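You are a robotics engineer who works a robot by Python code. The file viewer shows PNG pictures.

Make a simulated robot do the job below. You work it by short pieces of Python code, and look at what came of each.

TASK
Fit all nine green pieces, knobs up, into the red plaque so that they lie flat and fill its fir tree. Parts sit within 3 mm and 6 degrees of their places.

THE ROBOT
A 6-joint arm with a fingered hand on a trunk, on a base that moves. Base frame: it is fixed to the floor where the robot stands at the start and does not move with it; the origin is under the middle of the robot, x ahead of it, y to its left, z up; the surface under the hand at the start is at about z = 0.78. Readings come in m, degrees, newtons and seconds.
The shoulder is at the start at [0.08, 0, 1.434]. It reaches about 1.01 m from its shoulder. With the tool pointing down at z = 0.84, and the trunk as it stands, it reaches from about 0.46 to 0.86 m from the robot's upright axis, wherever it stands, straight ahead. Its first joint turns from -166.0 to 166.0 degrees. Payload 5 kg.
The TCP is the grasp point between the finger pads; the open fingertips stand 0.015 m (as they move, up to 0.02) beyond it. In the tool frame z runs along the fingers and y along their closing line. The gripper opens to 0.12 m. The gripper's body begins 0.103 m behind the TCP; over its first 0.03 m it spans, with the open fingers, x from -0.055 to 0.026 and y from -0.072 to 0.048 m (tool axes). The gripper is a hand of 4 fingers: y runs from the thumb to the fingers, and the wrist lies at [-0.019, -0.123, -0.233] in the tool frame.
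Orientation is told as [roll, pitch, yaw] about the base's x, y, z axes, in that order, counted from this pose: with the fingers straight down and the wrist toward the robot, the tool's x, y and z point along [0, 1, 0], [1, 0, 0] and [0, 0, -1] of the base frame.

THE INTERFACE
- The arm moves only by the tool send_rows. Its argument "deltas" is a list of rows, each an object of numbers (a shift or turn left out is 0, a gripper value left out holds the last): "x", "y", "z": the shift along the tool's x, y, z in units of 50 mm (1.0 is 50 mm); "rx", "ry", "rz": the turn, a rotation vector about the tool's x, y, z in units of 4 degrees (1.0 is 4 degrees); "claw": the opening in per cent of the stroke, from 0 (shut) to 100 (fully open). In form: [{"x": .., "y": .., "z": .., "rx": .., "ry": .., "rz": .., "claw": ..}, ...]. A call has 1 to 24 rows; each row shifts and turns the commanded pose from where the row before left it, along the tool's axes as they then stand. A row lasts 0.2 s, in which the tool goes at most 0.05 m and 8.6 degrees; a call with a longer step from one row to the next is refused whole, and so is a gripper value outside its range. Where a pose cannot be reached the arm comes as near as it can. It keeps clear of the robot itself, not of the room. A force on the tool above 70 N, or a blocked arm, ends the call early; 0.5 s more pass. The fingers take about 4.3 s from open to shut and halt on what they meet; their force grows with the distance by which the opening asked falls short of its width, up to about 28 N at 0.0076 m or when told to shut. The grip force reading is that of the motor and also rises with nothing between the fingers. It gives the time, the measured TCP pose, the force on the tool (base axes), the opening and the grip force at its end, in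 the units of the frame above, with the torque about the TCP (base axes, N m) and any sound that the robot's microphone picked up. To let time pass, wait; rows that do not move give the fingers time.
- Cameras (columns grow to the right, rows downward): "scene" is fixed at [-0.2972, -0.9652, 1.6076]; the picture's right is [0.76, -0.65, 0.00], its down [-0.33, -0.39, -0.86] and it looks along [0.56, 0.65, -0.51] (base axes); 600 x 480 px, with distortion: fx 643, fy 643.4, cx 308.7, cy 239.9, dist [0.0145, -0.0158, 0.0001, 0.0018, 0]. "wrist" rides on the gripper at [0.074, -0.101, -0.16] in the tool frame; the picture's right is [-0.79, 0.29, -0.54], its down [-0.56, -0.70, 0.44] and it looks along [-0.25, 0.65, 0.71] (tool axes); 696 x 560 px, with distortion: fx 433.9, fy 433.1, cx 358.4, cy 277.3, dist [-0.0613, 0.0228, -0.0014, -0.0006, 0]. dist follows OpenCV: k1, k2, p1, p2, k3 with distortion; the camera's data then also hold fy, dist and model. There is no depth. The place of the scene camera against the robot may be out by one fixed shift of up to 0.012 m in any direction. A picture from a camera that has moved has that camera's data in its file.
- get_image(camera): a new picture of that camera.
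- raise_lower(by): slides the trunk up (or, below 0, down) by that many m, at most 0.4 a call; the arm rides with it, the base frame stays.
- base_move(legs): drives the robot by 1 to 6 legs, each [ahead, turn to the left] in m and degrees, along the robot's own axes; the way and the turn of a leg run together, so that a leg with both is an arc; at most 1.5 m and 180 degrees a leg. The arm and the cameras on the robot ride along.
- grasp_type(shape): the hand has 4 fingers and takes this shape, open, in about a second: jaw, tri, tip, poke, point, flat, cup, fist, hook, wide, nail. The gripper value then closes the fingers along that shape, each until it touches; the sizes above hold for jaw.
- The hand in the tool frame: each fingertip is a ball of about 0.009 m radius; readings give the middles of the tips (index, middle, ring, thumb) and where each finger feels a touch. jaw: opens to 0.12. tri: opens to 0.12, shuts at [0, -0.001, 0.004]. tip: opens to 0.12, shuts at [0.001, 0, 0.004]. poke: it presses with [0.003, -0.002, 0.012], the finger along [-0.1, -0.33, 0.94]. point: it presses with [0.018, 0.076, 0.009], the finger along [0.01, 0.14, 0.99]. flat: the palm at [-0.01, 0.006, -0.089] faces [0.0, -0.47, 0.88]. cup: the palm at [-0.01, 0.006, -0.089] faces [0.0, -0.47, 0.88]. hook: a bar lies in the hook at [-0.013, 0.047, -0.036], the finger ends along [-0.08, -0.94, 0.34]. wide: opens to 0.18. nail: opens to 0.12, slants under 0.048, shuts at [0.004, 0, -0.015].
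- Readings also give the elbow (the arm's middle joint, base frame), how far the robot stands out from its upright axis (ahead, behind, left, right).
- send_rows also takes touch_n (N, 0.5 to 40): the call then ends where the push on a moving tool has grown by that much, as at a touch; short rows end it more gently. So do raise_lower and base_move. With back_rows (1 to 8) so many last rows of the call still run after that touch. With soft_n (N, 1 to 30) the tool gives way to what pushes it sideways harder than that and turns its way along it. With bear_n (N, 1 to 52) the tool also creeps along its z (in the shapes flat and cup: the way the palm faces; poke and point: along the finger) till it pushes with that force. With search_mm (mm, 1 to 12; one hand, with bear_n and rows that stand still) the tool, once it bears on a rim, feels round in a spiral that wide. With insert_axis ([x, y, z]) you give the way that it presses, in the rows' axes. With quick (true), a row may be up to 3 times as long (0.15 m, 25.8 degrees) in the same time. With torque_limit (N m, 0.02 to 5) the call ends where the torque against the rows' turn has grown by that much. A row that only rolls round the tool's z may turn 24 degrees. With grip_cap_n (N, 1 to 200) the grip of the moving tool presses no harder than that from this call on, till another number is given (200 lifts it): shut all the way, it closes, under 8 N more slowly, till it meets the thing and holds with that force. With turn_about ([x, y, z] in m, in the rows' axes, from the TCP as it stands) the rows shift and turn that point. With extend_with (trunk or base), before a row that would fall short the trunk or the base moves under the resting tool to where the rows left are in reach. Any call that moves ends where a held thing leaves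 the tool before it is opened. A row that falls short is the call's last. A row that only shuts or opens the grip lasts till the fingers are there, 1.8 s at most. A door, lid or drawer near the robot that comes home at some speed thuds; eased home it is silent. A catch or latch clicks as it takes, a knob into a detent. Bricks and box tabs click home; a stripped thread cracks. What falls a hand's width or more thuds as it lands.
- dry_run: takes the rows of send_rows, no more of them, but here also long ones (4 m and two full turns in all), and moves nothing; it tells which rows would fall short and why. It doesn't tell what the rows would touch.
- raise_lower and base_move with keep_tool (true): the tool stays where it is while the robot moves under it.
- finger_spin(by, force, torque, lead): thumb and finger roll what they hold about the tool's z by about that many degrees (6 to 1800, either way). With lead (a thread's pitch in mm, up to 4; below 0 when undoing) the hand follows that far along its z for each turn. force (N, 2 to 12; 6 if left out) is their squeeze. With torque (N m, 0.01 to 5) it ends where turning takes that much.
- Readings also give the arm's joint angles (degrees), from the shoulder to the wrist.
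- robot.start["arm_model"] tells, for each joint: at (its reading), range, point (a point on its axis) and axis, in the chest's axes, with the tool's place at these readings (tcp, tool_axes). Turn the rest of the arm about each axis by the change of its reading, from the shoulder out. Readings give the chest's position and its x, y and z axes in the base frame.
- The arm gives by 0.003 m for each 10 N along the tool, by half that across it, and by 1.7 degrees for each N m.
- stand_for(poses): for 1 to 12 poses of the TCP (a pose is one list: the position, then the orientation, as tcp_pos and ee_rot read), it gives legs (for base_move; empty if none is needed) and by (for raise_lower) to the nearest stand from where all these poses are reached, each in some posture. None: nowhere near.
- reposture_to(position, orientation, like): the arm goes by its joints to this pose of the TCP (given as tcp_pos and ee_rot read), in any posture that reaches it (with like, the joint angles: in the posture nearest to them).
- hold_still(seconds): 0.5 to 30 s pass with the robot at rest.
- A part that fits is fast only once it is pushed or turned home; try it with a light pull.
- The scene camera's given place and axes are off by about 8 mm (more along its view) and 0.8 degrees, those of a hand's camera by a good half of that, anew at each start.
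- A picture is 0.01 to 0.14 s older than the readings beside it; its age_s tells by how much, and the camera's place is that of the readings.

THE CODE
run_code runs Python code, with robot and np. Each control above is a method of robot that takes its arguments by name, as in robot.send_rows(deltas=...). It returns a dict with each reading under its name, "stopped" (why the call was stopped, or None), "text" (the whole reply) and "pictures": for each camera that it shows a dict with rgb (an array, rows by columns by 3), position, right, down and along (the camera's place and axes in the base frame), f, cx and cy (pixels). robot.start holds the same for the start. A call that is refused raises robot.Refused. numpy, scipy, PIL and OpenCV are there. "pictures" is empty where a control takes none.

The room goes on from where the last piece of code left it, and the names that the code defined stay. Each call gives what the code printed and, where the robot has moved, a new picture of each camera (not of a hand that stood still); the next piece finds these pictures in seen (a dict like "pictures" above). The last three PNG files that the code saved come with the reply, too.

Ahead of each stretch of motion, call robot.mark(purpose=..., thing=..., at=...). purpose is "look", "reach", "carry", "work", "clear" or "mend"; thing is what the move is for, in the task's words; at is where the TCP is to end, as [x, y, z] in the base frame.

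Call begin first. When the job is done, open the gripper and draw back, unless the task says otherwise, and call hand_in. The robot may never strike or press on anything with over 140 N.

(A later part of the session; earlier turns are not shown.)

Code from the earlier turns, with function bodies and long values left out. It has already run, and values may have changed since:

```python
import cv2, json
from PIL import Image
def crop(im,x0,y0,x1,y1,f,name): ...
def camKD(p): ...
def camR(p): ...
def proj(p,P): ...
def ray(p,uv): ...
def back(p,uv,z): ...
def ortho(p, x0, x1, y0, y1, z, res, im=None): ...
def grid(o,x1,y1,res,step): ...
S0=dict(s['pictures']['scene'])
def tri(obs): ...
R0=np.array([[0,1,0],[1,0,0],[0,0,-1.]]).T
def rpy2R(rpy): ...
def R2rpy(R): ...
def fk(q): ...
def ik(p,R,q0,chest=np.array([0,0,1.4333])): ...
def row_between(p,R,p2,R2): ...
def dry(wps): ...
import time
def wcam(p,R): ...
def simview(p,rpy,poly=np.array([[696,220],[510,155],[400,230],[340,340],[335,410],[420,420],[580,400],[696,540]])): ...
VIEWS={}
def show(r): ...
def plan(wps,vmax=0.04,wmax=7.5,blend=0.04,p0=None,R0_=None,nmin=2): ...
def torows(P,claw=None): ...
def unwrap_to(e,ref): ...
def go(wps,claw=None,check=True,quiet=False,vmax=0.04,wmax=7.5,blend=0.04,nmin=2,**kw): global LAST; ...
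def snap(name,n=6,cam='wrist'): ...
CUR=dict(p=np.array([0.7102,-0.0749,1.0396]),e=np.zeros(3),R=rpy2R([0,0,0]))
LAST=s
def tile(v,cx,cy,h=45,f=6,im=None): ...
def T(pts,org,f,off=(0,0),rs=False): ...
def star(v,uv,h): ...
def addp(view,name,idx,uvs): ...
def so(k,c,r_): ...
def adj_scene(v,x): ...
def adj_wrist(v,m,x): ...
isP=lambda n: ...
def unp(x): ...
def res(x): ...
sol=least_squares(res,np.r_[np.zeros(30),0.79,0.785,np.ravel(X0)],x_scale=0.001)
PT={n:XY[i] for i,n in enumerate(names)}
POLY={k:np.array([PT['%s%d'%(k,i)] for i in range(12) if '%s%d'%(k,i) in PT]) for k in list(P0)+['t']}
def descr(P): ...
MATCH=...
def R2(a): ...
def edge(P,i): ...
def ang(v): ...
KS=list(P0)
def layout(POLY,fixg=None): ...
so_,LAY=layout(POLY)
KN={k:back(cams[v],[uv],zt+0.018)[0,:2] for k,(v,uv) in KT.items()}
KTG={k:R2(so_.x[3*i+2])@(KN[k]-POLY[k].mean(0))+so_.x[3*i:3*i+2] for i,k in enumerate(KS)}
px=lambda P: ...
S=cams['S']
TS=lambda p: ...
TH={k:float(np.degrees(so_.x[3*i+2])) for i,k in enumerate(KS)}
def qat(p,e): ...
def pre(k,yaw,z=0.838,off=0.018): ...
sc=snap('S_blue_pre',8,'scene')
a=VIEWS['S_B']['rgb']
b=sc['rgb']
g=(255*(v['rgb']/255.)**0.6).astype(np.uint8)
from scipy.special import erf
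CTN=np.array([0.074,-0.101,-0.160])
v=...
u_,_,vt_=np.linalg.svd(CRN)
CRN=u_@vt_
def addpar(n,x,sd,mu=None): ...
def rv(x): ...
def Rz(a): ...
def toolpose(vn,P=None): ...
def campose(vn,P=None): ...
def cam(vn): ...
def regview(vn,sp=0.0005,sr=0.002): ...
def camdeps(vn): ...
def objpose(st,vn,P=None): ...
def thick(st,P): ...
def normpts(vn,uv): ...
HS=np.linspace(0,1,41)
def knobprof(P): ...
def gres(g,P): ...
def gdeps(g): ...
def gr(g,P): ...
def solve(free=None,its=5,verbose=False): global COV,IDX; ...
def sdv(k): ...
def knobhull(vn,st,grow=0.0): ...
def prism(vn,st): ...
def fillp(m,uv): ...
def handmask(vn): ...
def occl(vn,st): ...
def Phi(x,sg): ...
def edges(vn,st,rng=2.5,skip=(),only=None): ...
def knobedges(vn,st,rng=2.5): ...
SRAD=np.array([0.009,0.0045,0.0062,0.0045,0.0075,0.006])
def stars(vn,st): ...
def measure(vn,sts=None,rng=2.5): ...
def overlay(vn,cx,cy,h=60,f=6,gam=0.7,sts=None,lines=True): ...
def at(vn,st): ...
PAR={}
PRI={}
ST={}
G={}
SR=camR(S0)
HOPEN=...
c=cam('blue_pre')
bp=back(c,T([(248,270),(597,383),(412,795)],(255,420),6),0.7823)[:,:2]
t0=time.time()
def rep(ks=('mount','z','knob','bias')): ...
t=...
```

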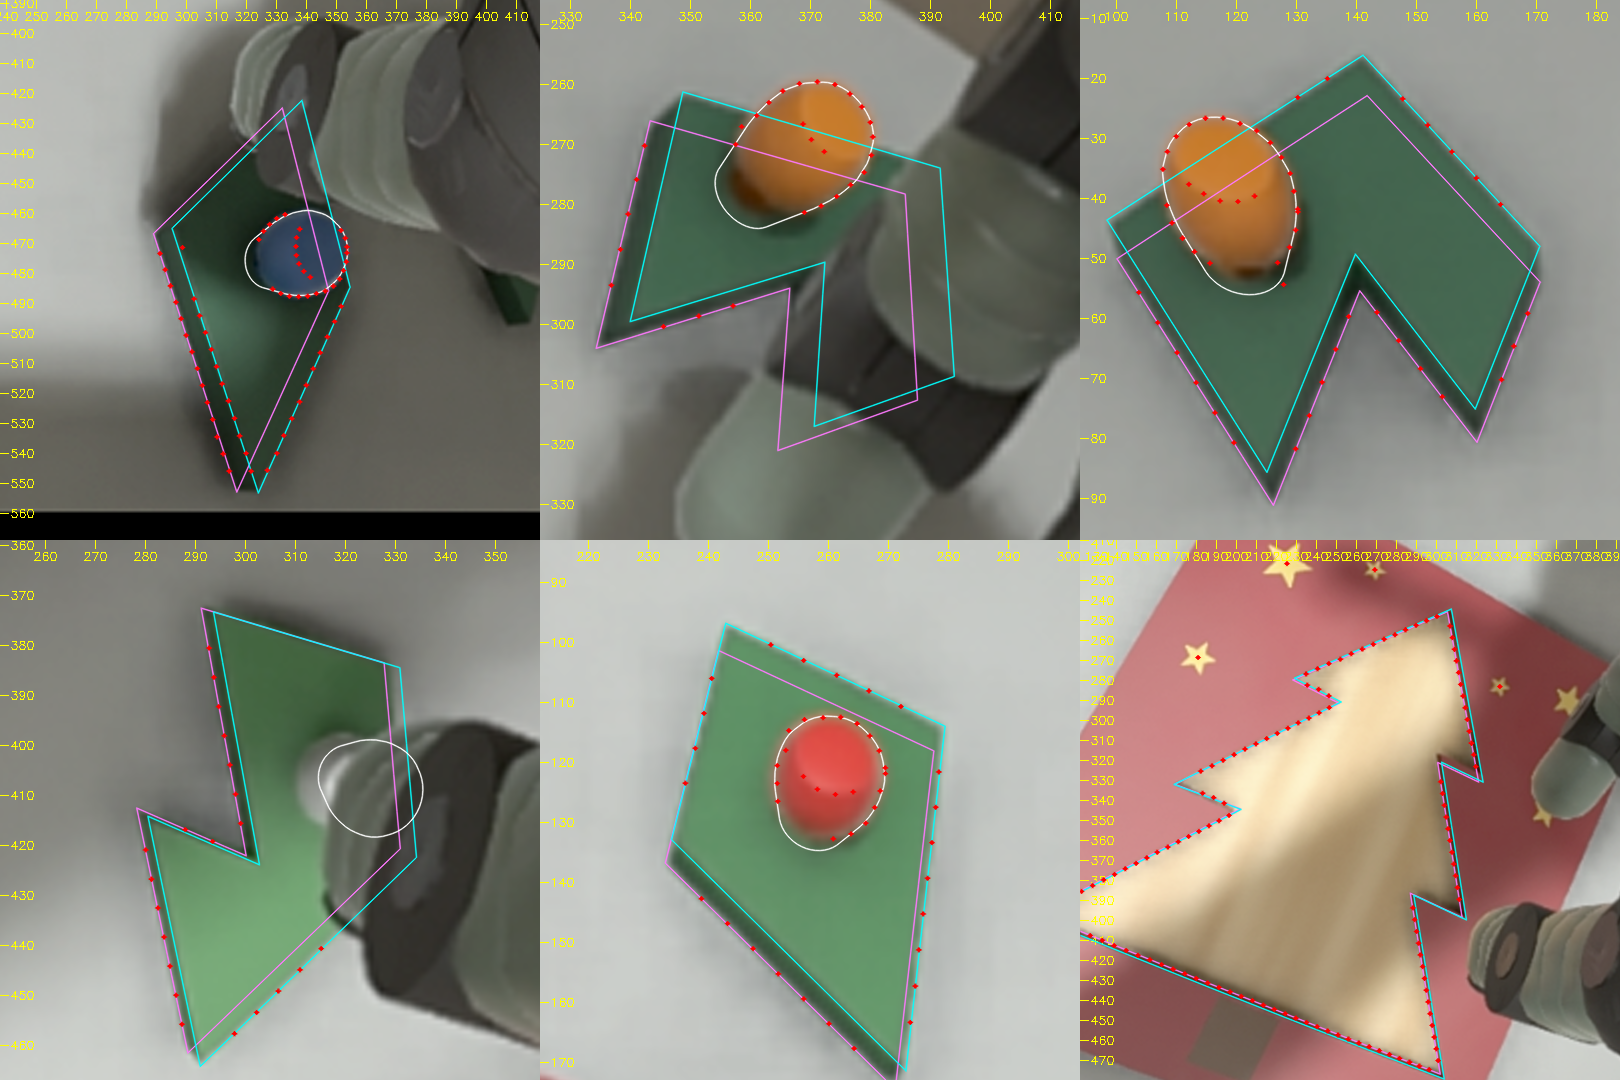

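```python
src=open('fitlib.py').read()
a=src.index("                val=Y[ys,xs]");b=src.index("    key=('e',vn,st)")
src=src[:a]+'''                val=v['rgb'][ys,xs].astype(float)@CM;s0=np.arange(-rng,rng+.01,0.05);F1=Phi(s_[None]-s0[:,None],sg)
                if ww>0:
                    F2=Phi(s_[None]-s0[:,None]-ww,sg);Am=np.stack([1-F1,F1-F2,F2],-1);pr=np.array([-0.42,1,0])*0.8;N=Am.transpose(0,2,1)@Am+np.outer(pr,pr)
                else:
                    Am=np.stack([1-F1,F1],-1);pr=np.zeros(2);N=Am.transpose(0,2,1)@Am
                co=np.linalg.solve(N+1e-4*np.eye(N.shape[1]),Am.transpose(0,2,1)@val)
                er=((Am@co-val)**2).sum((1,2))+((pr@co)**2).sum(1);k=er.argmin()
                if k in(0,len(s0)-1): continue
                dv=co[k,-1]-co[k,-2];con=np.linalg.norm(dv);rms=np.sqrt(er[k]/len(val))
                if con<5 or rms>0.3*con: continue
                sd=np.sqrt(0.2**2+(2.5*rms/con)**2+(2/con)**2)
                out.append((i,lev,q+nn*(s0[k]+sh),sd,dv[0]/con*(-1 if hole else 1)))
'''+src[b:]+"\nCM=np.array([[0.299,0.587,0.114],[0.5,-0.419,-0.081],[-0.169,-0.331,0.5]]).T\n"
src=src.replace("rs=np.r_[0.0045,rs[::5]]","rs=np.r_[0.003,rs[::5]]")
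open('fitlib.py','w').write(src);exec(src)
for k in KS: addpar('p:'+k+'T',np.r_[KTG[k],0],[0.05,0.05,1e-5]);ST[k+'T']=(k,'in')
addpar('gap',[0.0011,0.0007],0.002)
def lay(P,k):
    sh=P['s:'+k].reshape(-1,2)
    return sh if k=='t' else sh@R2(P['p:'+k+'T'][2]).T+P['p:'+k+'T'][:2]
def mkmatch(a,i,b,j):
    def f(P):
        u,v=edge(lay(P,b),j);e=(v-u)/np.linalg.norm(v-u);n=np.array([-e[1],e[0]]);p=np.array(edge(lay(P,a),i))
        return (-(p-u)@n-P['gap'][1] if b=='t' else (p-u)@n-P['gap'][0])/0.00008
    return dict(t='fn',f=f,sd=0.08,deps=['gap','s:'+a,'s:'+b,'p:'+a+'T']+([] if b=='t' else ['p:'+b+'T']))
for (a,i),(b,j) in MATCH: G['m',a,i]=mkmatch(a,i,b,j)
PRI['z']=(np.array([0.778,0.006,0.009,0.0145]),np.array([0.006,0.002,0.003,0.003]))
PAR['s:grey']=(PAR['s:grey'].reshape(-1,2)).ravel()
for rng in(3,2.5,1.5,1.5):
    for vn in('S','start','A','B','blue_pre','S_blue_pre'): o=measure(vn,rng=rng if vn[0]!='S' else 1.2)
    G.pop(('k','A','grey0'),None)
    solve()
rep(('mount','scene','z','knob','bias','gap','p:blue1','v:A','v:B','v:blue_pre'))
print({k[1:]:(gr(g,PAR)*0.08).round(2).tolist() for k,g in G.items() if k[0]=='m'})
for k in KS+['t']: print(k,descr(lay(PAR,k)))
def tipov(vn,o,cx,cy,h,f):
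    p,R=toolpose(vn);c=cam(vn)
    for tp in VIEWS[vn]['tips'][[0,3]]:
        X=p+R@tp;uv=proj(c,X);rr=0.009/np.linalg.norm(X-c['position'])*c['f'];cv2.circle(o,tuple(map(int,(uv-[cx-h,cy-h])*f)),int(rr*f),(255,255,0),1,cv2.LINE_AA)
    return o
t=[overlay(vn,*at(vn,st),h=h,f=540//(2*h)) for vn,st,h in[('blue_pre','blue1',90),('blue_pre','orange0',45),('B','orange0',45),('B','grey0',54),('A','red0',45)]]+[tipov('blue_pre',overlay('blue_pre',355,360,54,5,0.5,lines=False),355,360,54,5)]
Image.fromarray(np.vstack([np.hstack(t[:3]),np.hstack(t[3:])])).save('a.png')
```

```text
mount [ 0.95 -0.5  -3.52  0.98 -1.78 -0.03] +- [0.89 0.92 1.51 2.3  1.9  1.98]
scene [ 4.99 -1.54 -6.24 17.12  8.52 -0.68] +- [3.27 3.39 3.29 1.62 1.69 2.38]
z [778.3    6.88   9.85  15.34] +- [2.06 0.2  0.22 0.26]
knob [18.25  5.09  6.67 12.5   3.85  2.06] +- [0.35 0.08 0.06 0.65 0.44 0.67]
bias [119.35 -41.96] +- [74.38 50.39]
gap [0.77 0.74] +- [0.14 0.1 ]
p:blue1 [397.94 179.11 720.57] +- [0.79 0.99 4.27]
v:A [ 0.49 -0.01 -0.34 -0.76 -1.84  1.2 ] +- [0.42 0.44 0.4  1.57 1.78 1.44]
v:B [-0.45  0.08  0.4   0.49  2.63 -1.88] +- [0.37 0.44 0.39 1.66 1.66 1.38]
v:blue_pre [ 0.06  0.03 -0.06  0.72 -0.45 -0.45] +- [0.47 0.48 0.45 1.91 1.94 1.87]
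{('teal', 4): [0.01, 0.01], ('teal', 3): [0.02, 0.06], ('teal', 2): [-0.0, 0.0], ('teal', 0): [0.04, 0.02], ('teal', 1): [0.02, 0.02], ('grey', 3): [0.01, -0.0], ('grey', 4): [0.01, 0.01], ('grey', 5): [-0.01, -0.02], ('grey', 0): [0.02, 0.02], ('grey', 1): [-0.03, -0.05], ('pink', 2): [-0.04, -0.02], ('pink', 1): [-0.01, -0.01], ('pink', 0): [-0.01, -0.01], ('white', 4): [-0.0, -0.0], ('white', 3): [-0.01, -0.01], ('white', 2): [-0.01, -0.0], ('white', 1): [-0.01, -0.01], ('white', 0): [-0.0, -0.0], ('orange', 1): [-0.01, -0.0], ('orange', 2): [0.01, 0.0], ('orange', 3): [0.0, 0.01], ('orange', 4): [0.02, 0.01], ('orange', 5): [-0.0, -0.0], ('red', 2): [-0.01, 0.01], ('red', 1): [-0.0, -0.02], ('red', 0): [-0.0, 0.0], ('yellow', 1): [-0.01, -0.01], ('blue', 1): [0.0, -0.01], ('blue', 2): [-0.0, 0.03], ('blue', 3): [-0.0, -0.0], ('purple', 3): [-0.01, -0.01]}
white <100> 33.1 <95> 30.6 <59> 28.7 <307> 22.3 <53> 21.9 <105> 31.0  area 1072
orange <88> 29.1 <120> 23.8 <54> 22.3 <307> 30.9 <48> 33.5 <105> 37.8  area 1201
teal <117> 41.0 <93> 19.1 <203> 16.9 <52> 61.9 <74> 24.5  area 1368
blue <64> 33.8 <133> 36.7 <54> 43.4 <110> 35.4  area 1180
pink <77> 25.7 <142> 30.5 <75> 37.3 <103> 17.3 <142> 31.0  area 1246
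grey <60> 29.8 <114> 28.7 <125> 41.5 <63> 36.5 <51> 18.6 <308> 38.1  area 1410
red <83> 30.1 <102> 48.1 <54> 39.9 <121> 31.3  area 1244
yellow <106> 33.5 <71> 54.1 <78> 30.4 <105> 36.4  area 1389
purple <77> 33.1 <117> 25.6 <81> 38.6 <85> 36.0  area 1068
t <74> 64.5 <51> 18.6 <308> 62.8 <54> 22.3 <307> 68.6 <54> 150.1 <54> 69.5 <307> 22.3 <53> 61.4 <306> 18.4 <52> 64.4  area 11955
at 8 s; pictures: a.png
```

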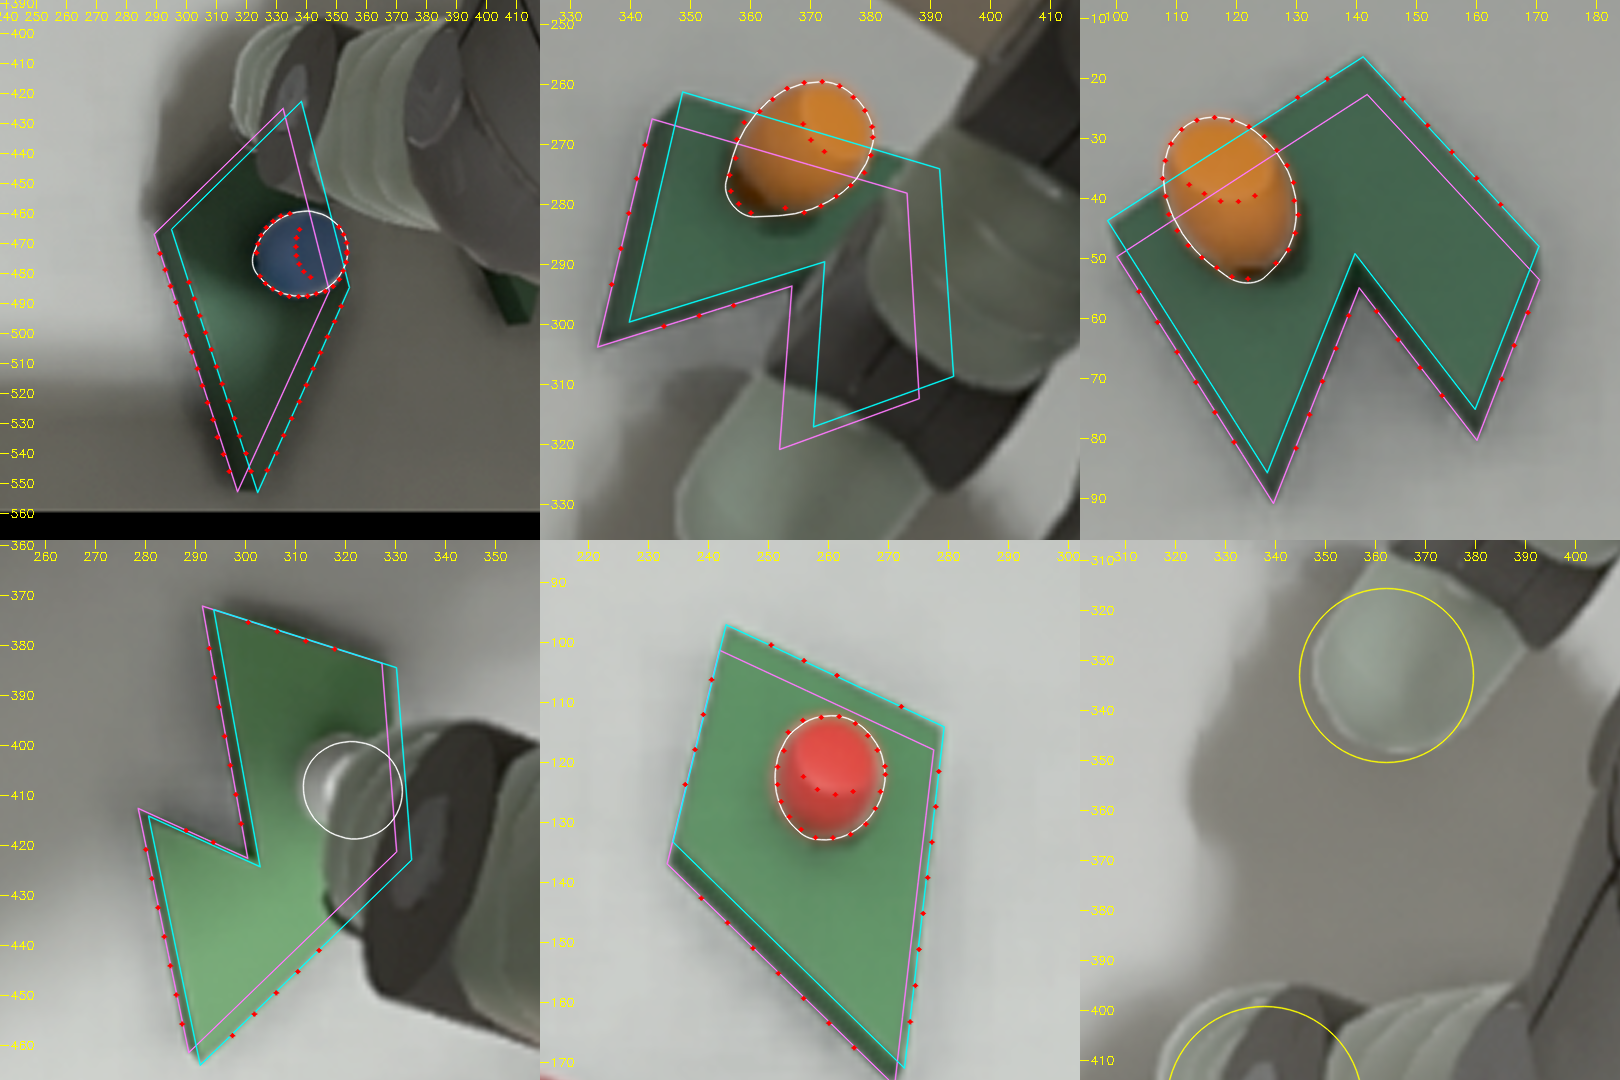

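```python
def tipf(P):
    m=P['mount'];X=rv(m[3:])@CRN@(np.array([0.001,0.0234,0.0056])-CTN-m[:3]);return (X[:2]/X[2]-TIPN)*433/1.2
TIPN=normpts('blue_pre',[(363.3,332.5)])[0,:2]
G['tip',]=dict(t='fn',f=tipf,deps=['mount'],sd=1.2)
solve();rep(('mount','z','knob','gap','p:blue1'))
def graspose(st,yaw,hz=0.0118):
    R=rpy2R([0,0,yaw]);return np.r_[PAR['p:'+st][:2],PAR['z'][0]+PAR['z'][1]+hz]-R@[0.0005,-0.0004,0.004]
g=graspose('blue1',92);print(g)
robot.mark(purpose='reach',thing='green piece with the blue knob',at=g.tolist())
r=go([(g+[0,0,0.03],[0,0,92]),(g+[0,0,0.001],[0,0,92])],vmax=0.014,blend=0.012)
def look(vn,sts,hand,rngs=(4,2.5,1.5),n=6,**kw):
    v=snap(vn,n);v['sts']=list(sts);v['hand']=hand;v.update(kw);regview(vn);return v
v=look('blue_g',['blue1','orange0'],[HOPEN])
Image.fromarray(tipov('blue_g',overlay('blue_g',345,375,80,7,0.55),345,375,80,7)).save('a.png')
```

```text
mount [ 1.01 -0.54 -2.93  0.92 -1.83  0.03] +- [0.6  0.81 0.99 2.29 1.87 1.81]
z [777.85   6.87   9.84  15.33] +- [1.55 0.2  0.22 0.25]
knob [18.25  5.09  6.67 12.49  3.83  2.04] +- [0.35 0.07 0.06 0.65 0.44 0.67]
gap [0.77 0.74] +- [0.14 0.1 ]
p:blue1 [397.78 179.07 720.74] +- [0.68 0.73 4.26]
[0.39826295 0.17948809 0.800518  ]
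rows 7 err mm [-0.6  0.9  0.8] deg [ 0.1 -0.1  0. ]
{'stopped': None, 't': 10.2, 'tcp_pos': [0.3977, 0.1804, 0.8023], 'ee_rot': [0.1, -0.1, 92.0], 'contact_force': [-0.6, 0.4, 0.2], 'torque': [0.0, -0.01, 0.01], 'width': 0.0287, 'gripper_force': 0.0, 'fingertips': [[0.001, 0.0234, 0.0056], [-0.0111, -0.0044, -0.0556], [-0.0328, -0.008, -0.0656], [-0.0004, -0.025, 0.0022]], 'joint angles': [-9.5, -4.8, 0.0, 103.0, 36.8, -92.1, -79.1], "joints allow a turn about the tool's z of": [40.0, -40.0], 'robot x, y, heading': [-0.0012, 0.0017, 0.2], 'chest position': [-0.0001, -0.0007, 1.4333]}
at 10 s; pictures: scene, wrist, a.png
```

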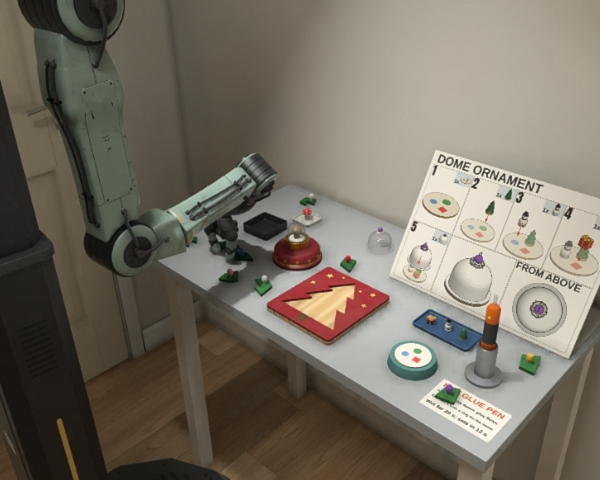

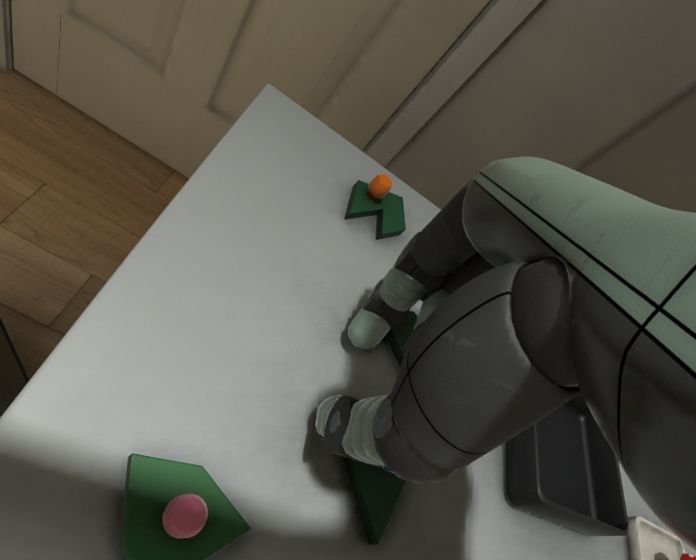

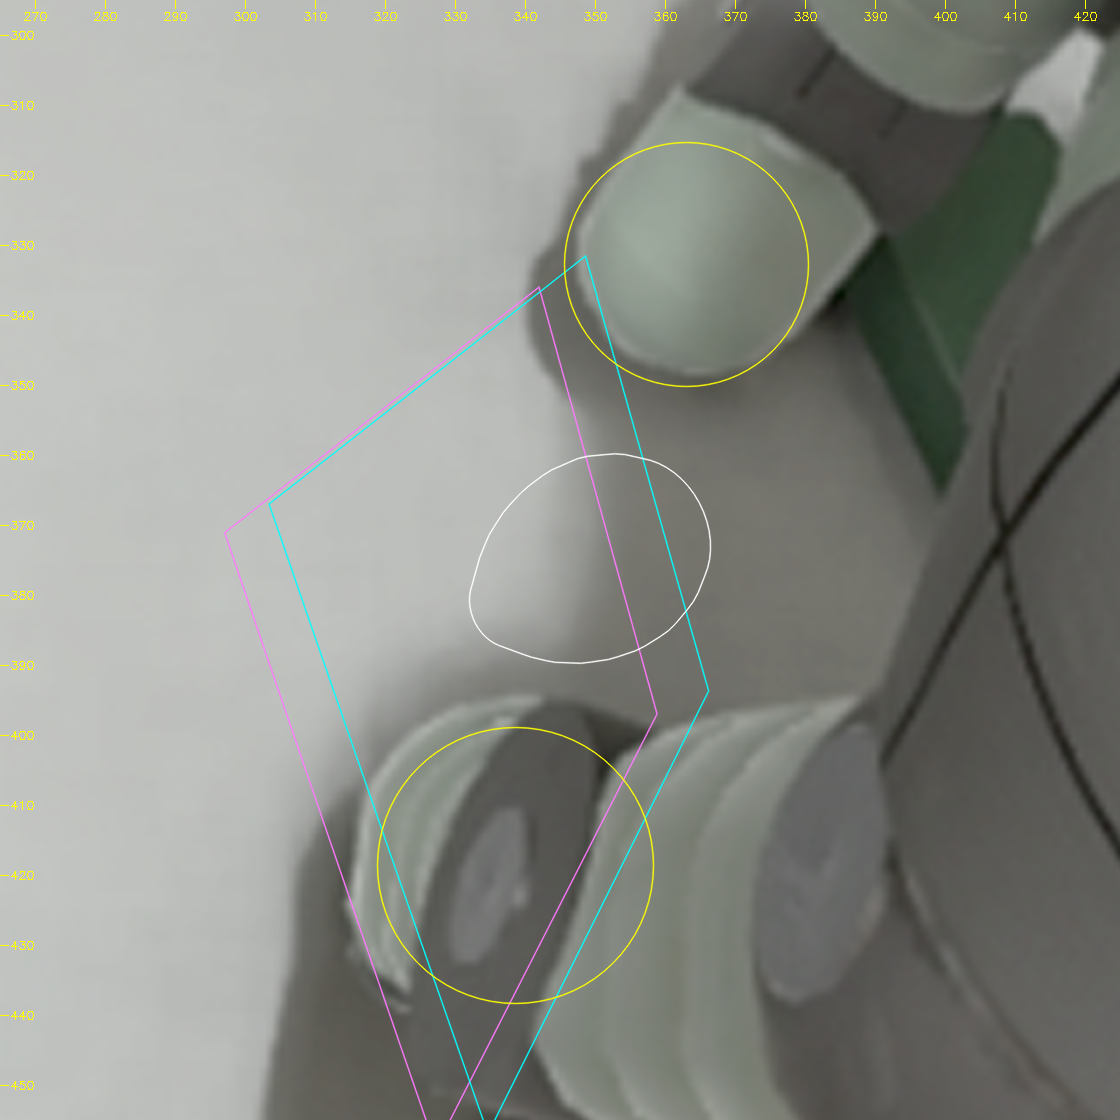

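```python
sc=snap('S_blue_g',8,'scene');regview('S_blue_g')
v['sts']=['orange0','pink0']
for rng in (4,2.5,1.5): print(measure('blue_g',rng=rng));solve()
rep(('mount','z','knob','gap','v:blue_g'))
c=cam('blue_g');print(back(c,[(378,543)],PAR['z'][:2].sum()),prism('blue_g','blue1')[0])
Image.fromarray(np.hstack([overlay('blue_g',380,490,70,6,0.5),overlay('blue_g',185,500,70,6,0.6)])).save('a.png')
Image.fromarray(np.hstack([cv2.resize((255*(x[200:300,170:280]/255.)**0.6).astype(np.uint8),None,fx=8,fy=8,interpolation=cv2.INTER_CUBIC) for x in(VIEWS['S_blue_pre']['rgb'],sc['rgb'])])).save('b.png')
p2=robot.get_image(camera='wrist')['pictures']['wrist']['rgb'];print(np.abs(p2.astype(int)-v['rgb'])[450:560,330:420].max())
```

```text
{'orange0': (23, 31), 'pink0': (34, 59)}
{'orange0': (23, 31), 'pink0': (36, 62)}
{'orange0': (23, 29), 'pink0': (35, 63)}
mount [ 1.1  -0.81 -3.46  2.14 -1.08  0.8 ] +- [0.49 0.65 0.91 1.97 1.59 1.7 ]
z [779.47   6.85   9.82  15.24] +- [1.33 0.17 0.22 0.24]
knob [18.08  5.03  6.76 12.77  3.54  1.43] +- [0.26 0.06 0.04 0.49 0.37 0.48]
gap [0.82 0.77] +- [0.13 0.1 ]
v:blue_g [ 0.18 -0.3  -0.53 -1.57 -0.37 -1.  ] +- [0.34 0.39 0.37 1.63 1.86 1.22]
[[0.44409369 0.1214829  0.78632382]] [[0.39216636 0.20737334 0.78632382]
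 [0.41418811 0.18193971 0.78632382]
 [0.40998368 0.14567475 0.78632382]
 [0.37826118 0.17502932 0.78632382]]
8
at 10 s; pictures: a.png, b.png
```

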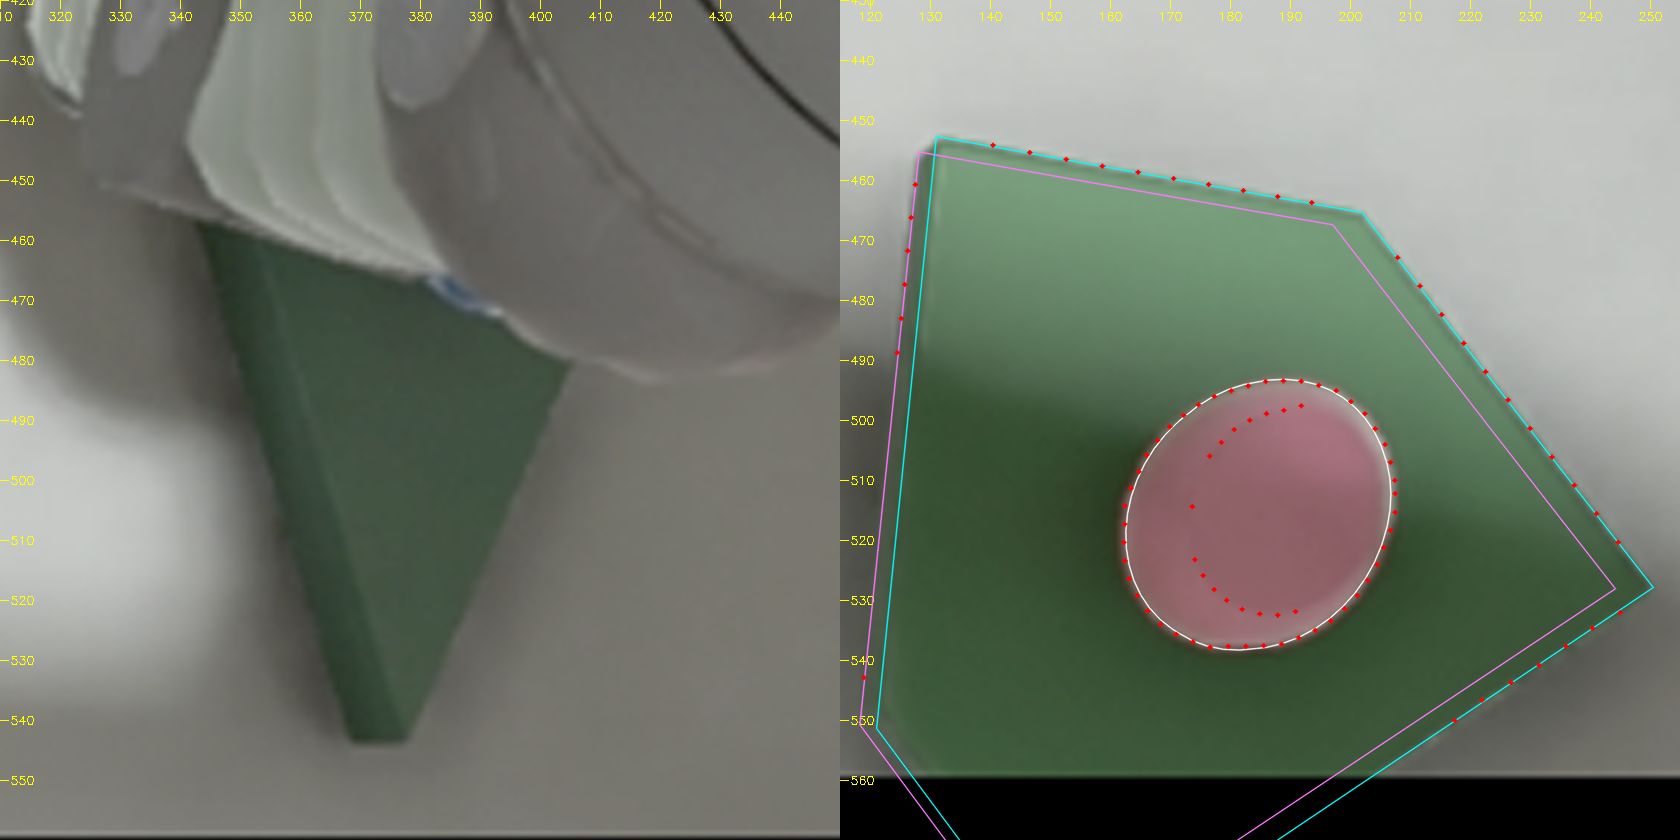

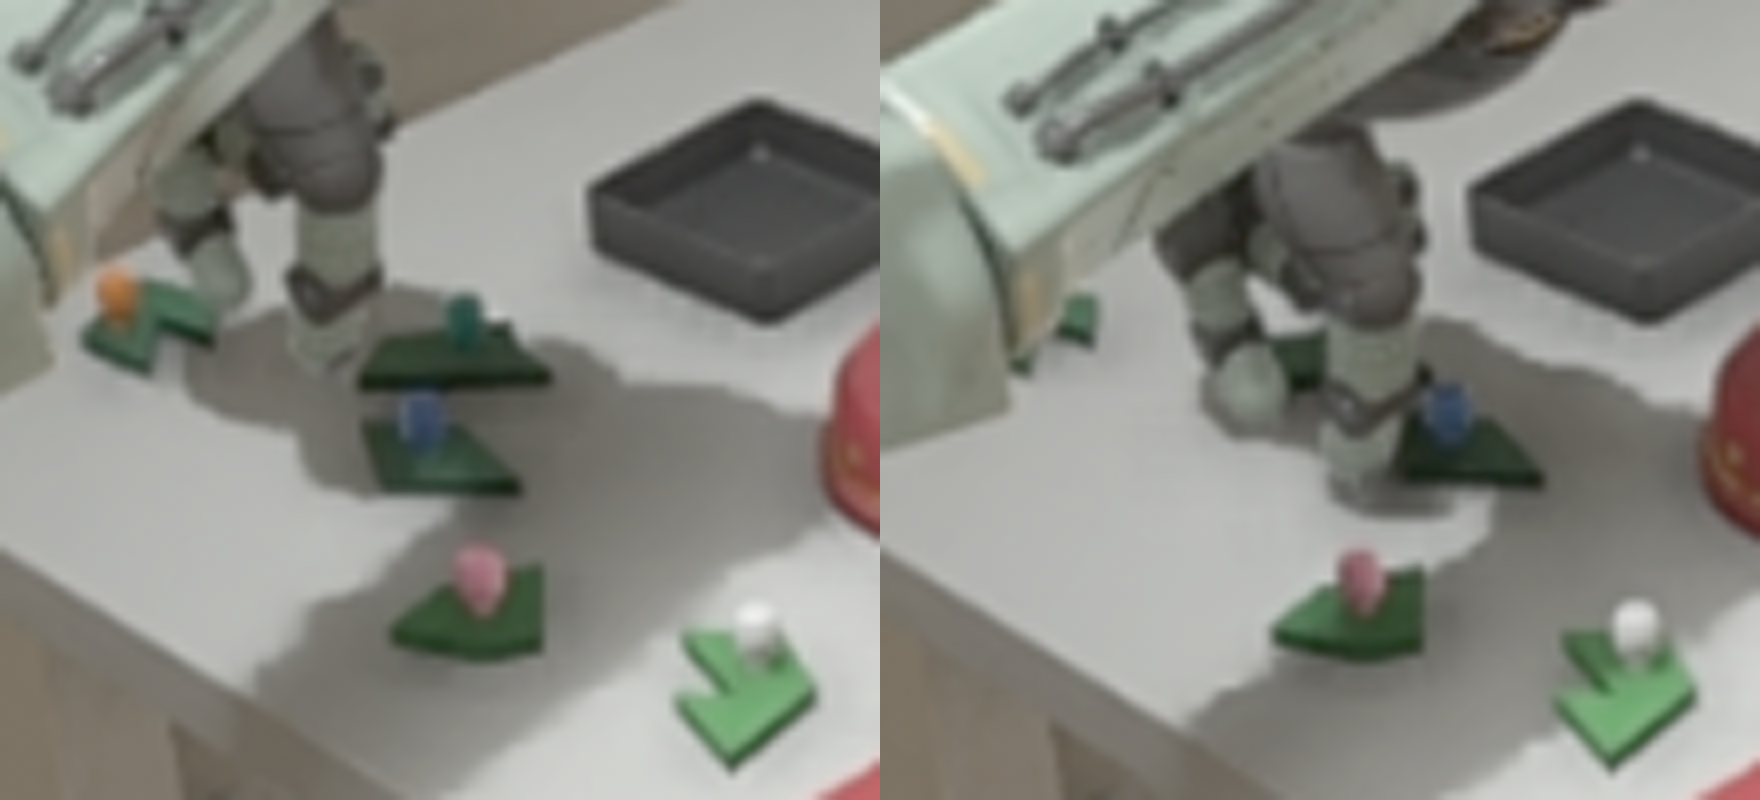

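```python
addpar('p:blue2',PAR['p:blue1']+[0.0341,-0.0242,0],[0.05,0.05,0.5]);ST['blue2']=('blue','table');v['sts']=['orange0','pink0','blue2'];sc['sts']=['blue2']
for rng in (4,2.5,1.5): print(measure('blue_g',rng=rng));solve()
for k in('blue0','blue1','blue2'):print(k,(PAR['p:'+k]*[1e3,1e3,57.3]).round(2))
r=robot.hold_still(seconds=1.0);LAST=r;print(r['text'])
v2=snap('blue_w');s2=snap('S_blue_w',6,'scene')
print(np.abs(v2['rgb'].astype(int)-v['rgb'])[450:560,330:420].max(),np.abs(s2['rgb'].astype(int)-sc['rgb']).max())
Image.fromarray(np.hstack([cv2.resize((255*(x[200:300,190:300]/255.)**0.6).astype(np.uint8),None,fx=8,fy=8,interpolation=cv2.INTER_CUBIC) for x in(sc['rgb'],s2['rgb'])])).save('b.png')
```

```text
{'orange0': (23, 30), 'pink0': (37, 58), 'blue2': (34, 0)}
{'orange0': (23, 31), 'pink0': (36, 62), 'blue2': (35, 0)}
{'orange0': (23, 30), 'pink0': (35, 63), 'blue2': (33, 0)}
blue0 [350.59 212.22  42.45]
blue1 [397.17 178.62  41.22]
blue2 [433.14 154.23  38.11]
t: 11.2
tcp_pos: [0.3978, 0.1804, 0.8021]
ee_rot: [0.1, -0.1, 92.0]
contact_force: [0.1, 0.6, 0.9]
mean force: [-0.05, 0.09, -0.13]
torque: [0.02, 0.0, 0.03]
width: 0.0287
gripper_force: 0.1
shape: tip
fingertips: [[0.001, 0.0234, 0.0056], [-0.0111, -0.0044, -0.0556], [-0.0328, -0.008, -0.0656], [-0.0004, -0.025, 0.0022]]
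joint angles: [-9.5, -4.8, 0.0, 103.0, 36.8, -92.0, -79.1]
elbow: [0.0835, 0.001, 1.0256]
trunk travel left (down, up): [-0.713, 0.127]
robot x, y, heading: [-0.0012, 0.0017, 0.2]
stands out: [0.469, 0.296, 0.338, 0.338]
chest position: [-0.0001, -0.0007, 1.4333]
chest axes: [[1.0, 0.0, 0.0], [0.0, 1.0, 0.0], [0.0, 0.0, 1.0]]
11 31
at 11 s; pictures: scene, wrist, b.png
```

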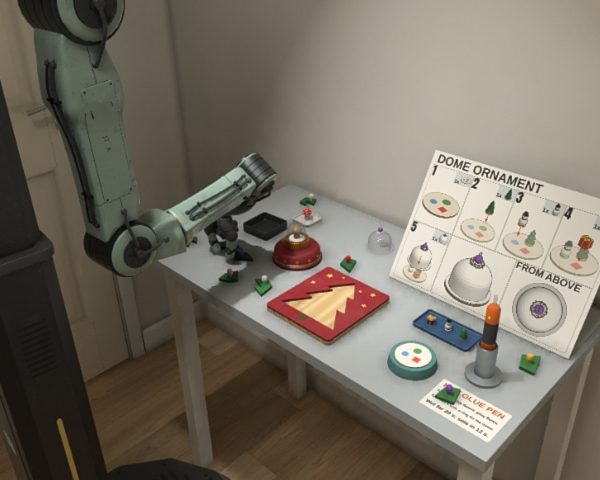

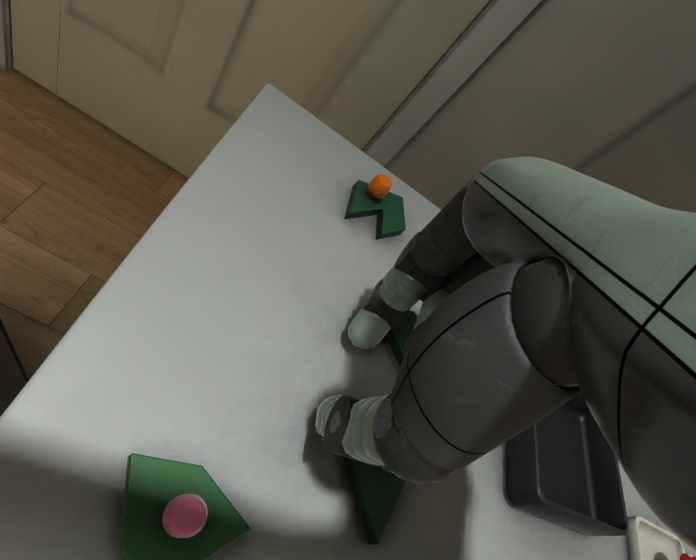

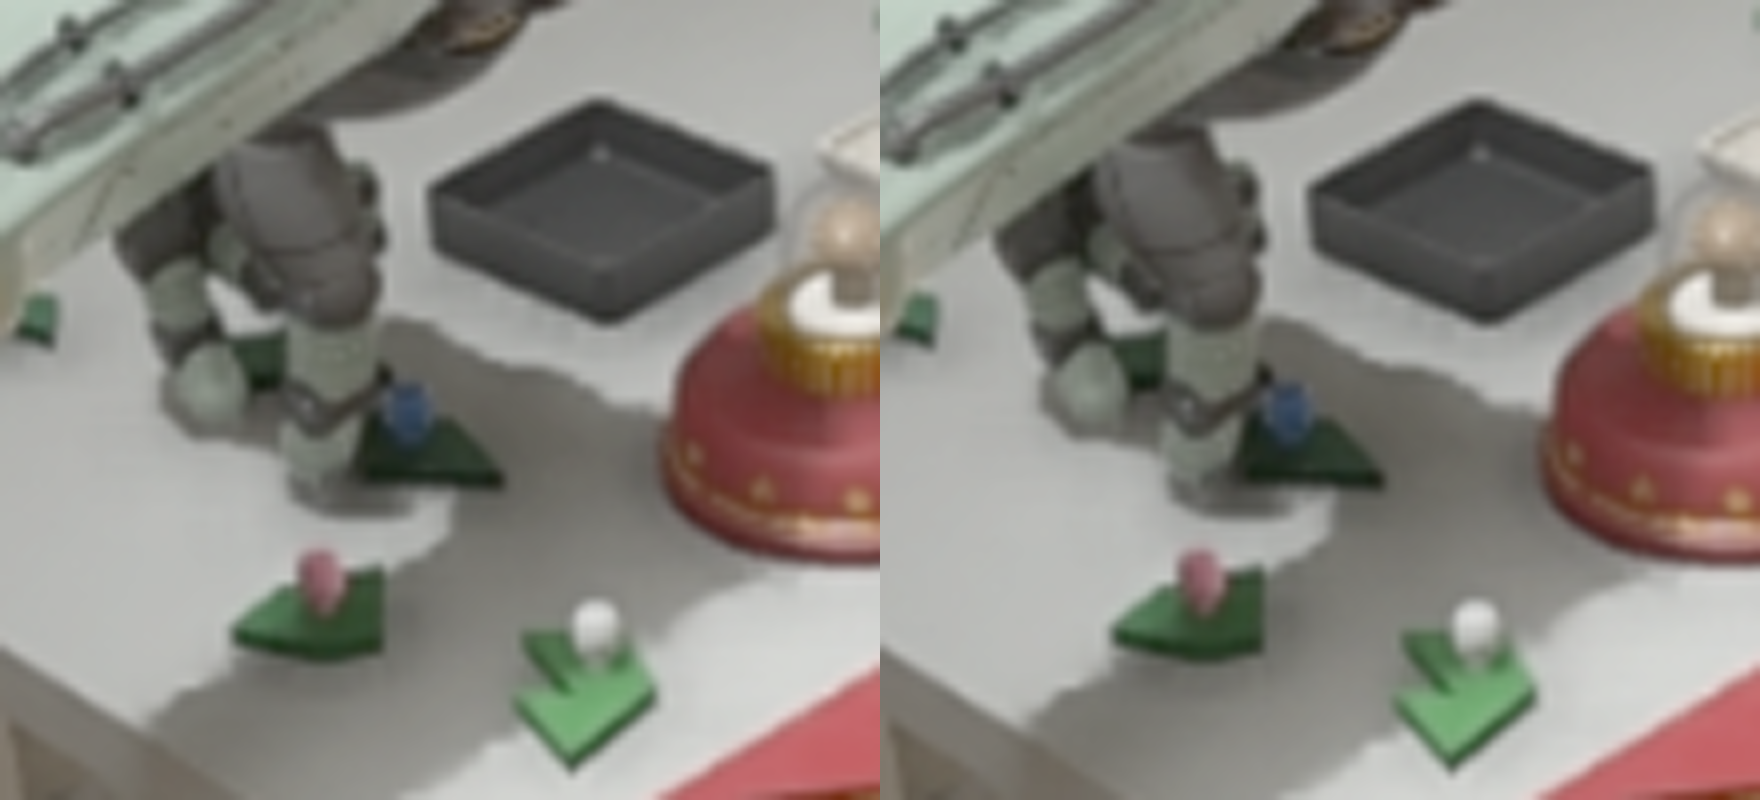

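```python
g=graspose('blue2',92);print(g)
robot.mark(purpose='mend',thing='green piece with the blue knob, which has shifted',at=g.tolist())
r=go([(CUR['p']+[0.004,-0.012,0.022],[0,0,92]),(g+[-0.003,0,0.022],[0,0,92]),(g,[0,0,92])],vmax=0.016,blend=0.015)
v=look('blue_g2',['blue2','orange0','pink0'],[HOPEN])
Image.fromarray(tipov('blue_g2',overlay('blue_g2',345,385,80,7,0.55),345,385,80,7)).save('a.png')
```

```text
[0.43362759 0.15464739 0.80215168]
rows 7 err mm [1.6 1.1 1.8] deg [ 0.  -0.3  0. ]
{'stopped': None, 't': 12.9, 'tcp_pos': [0.4352, 0.1557, 0.804], 'ee_rot': [0.0, -0.3, 92.0], 'contact_force': [-1.9, -0.2, 4.7], 'torque': [0.1, 0.04, 0.0], 'width': 0.029, 'gripper_force': 0.0, 'fingertips': [[0.0008, 0.0236, 0.005], [-0.0111, -0.0044, -0.0556], [-0.0328, -0.008, -0.0656], [-0.0004, -0.025, 0.0022]], 'touch': [[0.0044, 0.0246, 0.0164], None, None, None], 'joint angles': [-4.9, 0.0, 0.0, 98.1, 37.4, -94.7, -82.8], "joints allow a turn about the tool's z of": [60.0, -40.0], 'robot x, y, heading': [-0.0012, 0.0017, 0.2], 'chest position': [-0.001, -0.0002, 1.4334]}
at 13 s; pictures: scene, wrist, a.png
```

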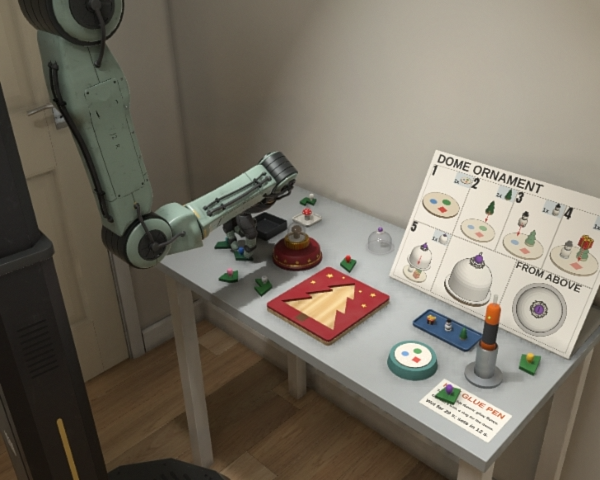

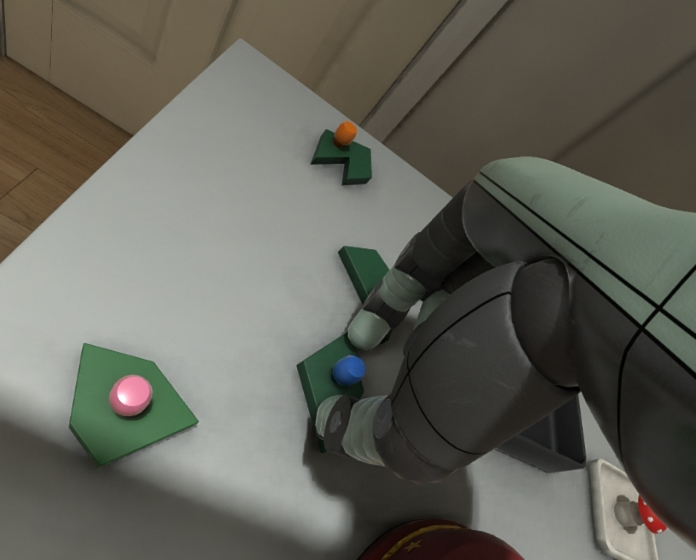

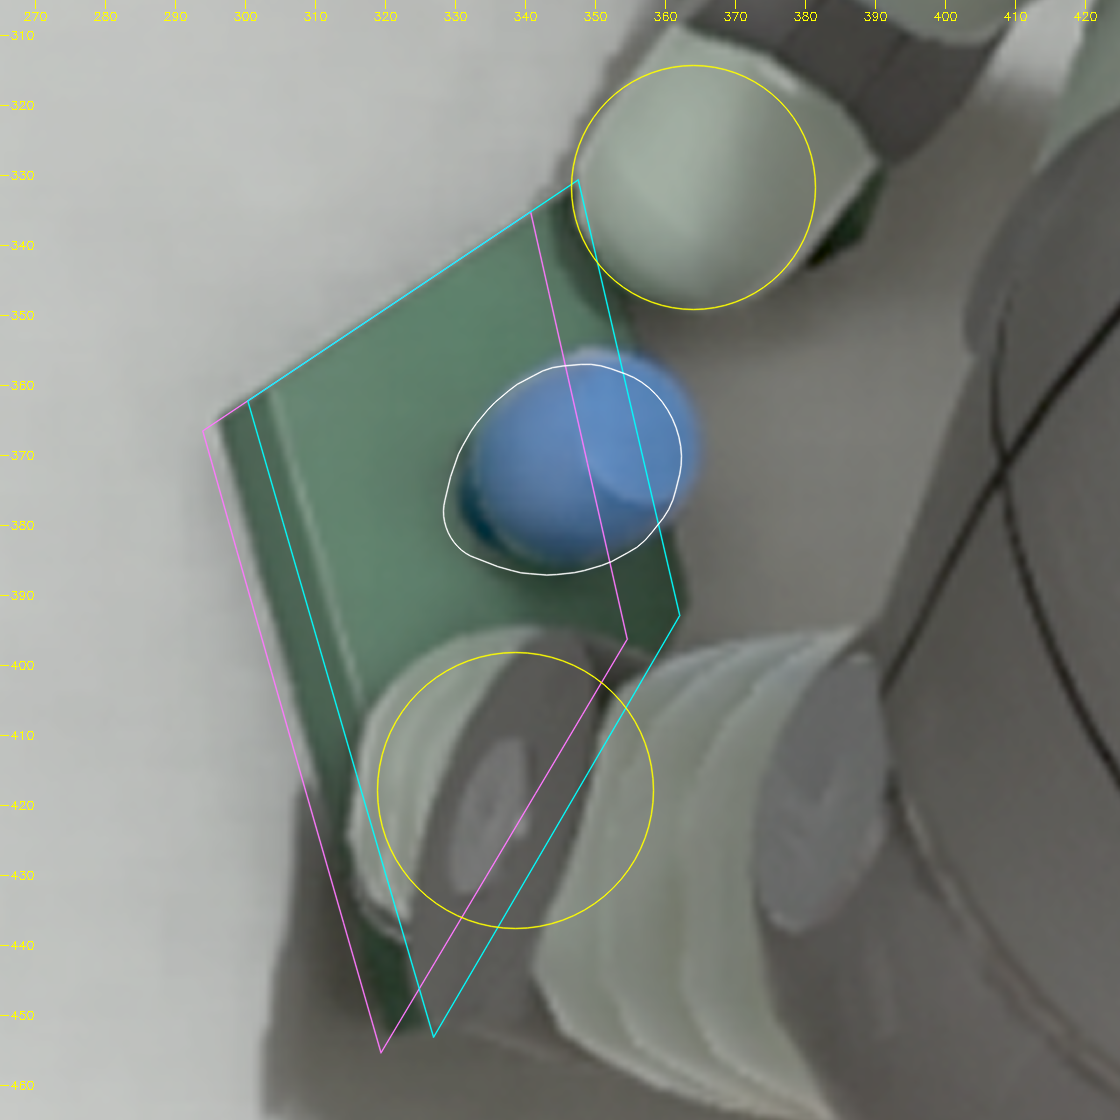

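```python
def addtouch(vn,pt,lev):
    def f(P):
        p,R=toolpose(vn,P);z0,h,hf,hp=P['z'];return np.array([((p+R@pt)[2]-{'piece':z0+h,'in':z0+hf+h,'plaque':z0+hp}[lev])/0.0003])
    G['touch',vn]=dict(t='fn',f=f,deps=['z','v:'+vn],sd=0.3)
addtouch('blue_g2',np.array([0.0044,0.0246,0.0164]),'piece')
addpar('p:blue3',PAR['p:blue2'],[0.05,0.05,0.5]);ST['blue3']=('blue','table')
v['sts']=['blue3','orange0','pink0','teal0']
for rng in (5,3,2,1.5): print(measure('blue_g2',rng=rng));solve()
rep(('mount','z','knob','gap','bias','v:blue_g2','v:blue_g','p:blue2','p:blue3'))
def intool(vn,st,h=0.0125):
    p,R=toolpose(vn);o,Ro=objpose(st,vn);return (R.T@(o+Ro[:,2]*h-p)*1e3).round(2)
print(intool('blue_g2','blue3'),gr(G['touch','blue_g2'],PAR),gr(G['tip',],PAR))
Image.fromarray(np.hstack([tipov('blue_g2',overlay('blue_g2',345,385,70,6,0.55),345,385,70,6),overlay('blue_g2',132,402,70,6)])).save('a.png')
```

```text
{'blue3': (21, 37), 'orange0': (22, 31), 'pink0': (55, 60), 'teal0': (22, 0)}
{'blue3': (20, 41), 'orange0': (23, 30), 'pink0': (54, 58), 'teal0': (22, 0)}
{'blue3': (21, 42), 'orange0': (23, 30), 'pink0': (54, 61), 'teal0': (22, 0)}
{'blue3': (21, 39), 'orange0': (23, 29), 'pink0': (54, 61), 'teal0': (23, 0)}
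mount [ 1.03 -1.02 -3.93  2.28 -0.78  0.6 ] +- [0.44 0.49 0.48 1.65 1.46 1.55]
z [780.17   7.04   9.9   15.39] +- [0.45 0.12 0.21 0.22]
knob [17.98  5.03  6.76 12.55  3.49  1.2 ] +- [0.19 0.04 0.03 0.32 0.28 0.36]
gap [0.87 0.71] +- [0.13 0.09]
bias [111.16 -51.81] +- [53.28 44.2 ]
v:blue_g2 [ 0.1  -0.06 -0.48 -0.57  0.05 -1.51] +- [0.29 0.3  0.3  1.28 1.52 1.04]
v:blue_g [ 0.14 -0.21 -0.42 -0.3  -0.16 -0.68] +- [0.28 0.3  0.3  1.36 1.76 1.05]
p:blue2 [433.02 154.14 663.84] +- [0.5  0.49 5.15]
p:blue3 [433.57 154.88 649.06] +- [0.48 0.47 5.86]
[ 1.76 -0.72  3.81] [0.10186454] [-0.5313835  -0.27578823]
at 13 s; pictures: a.png
```

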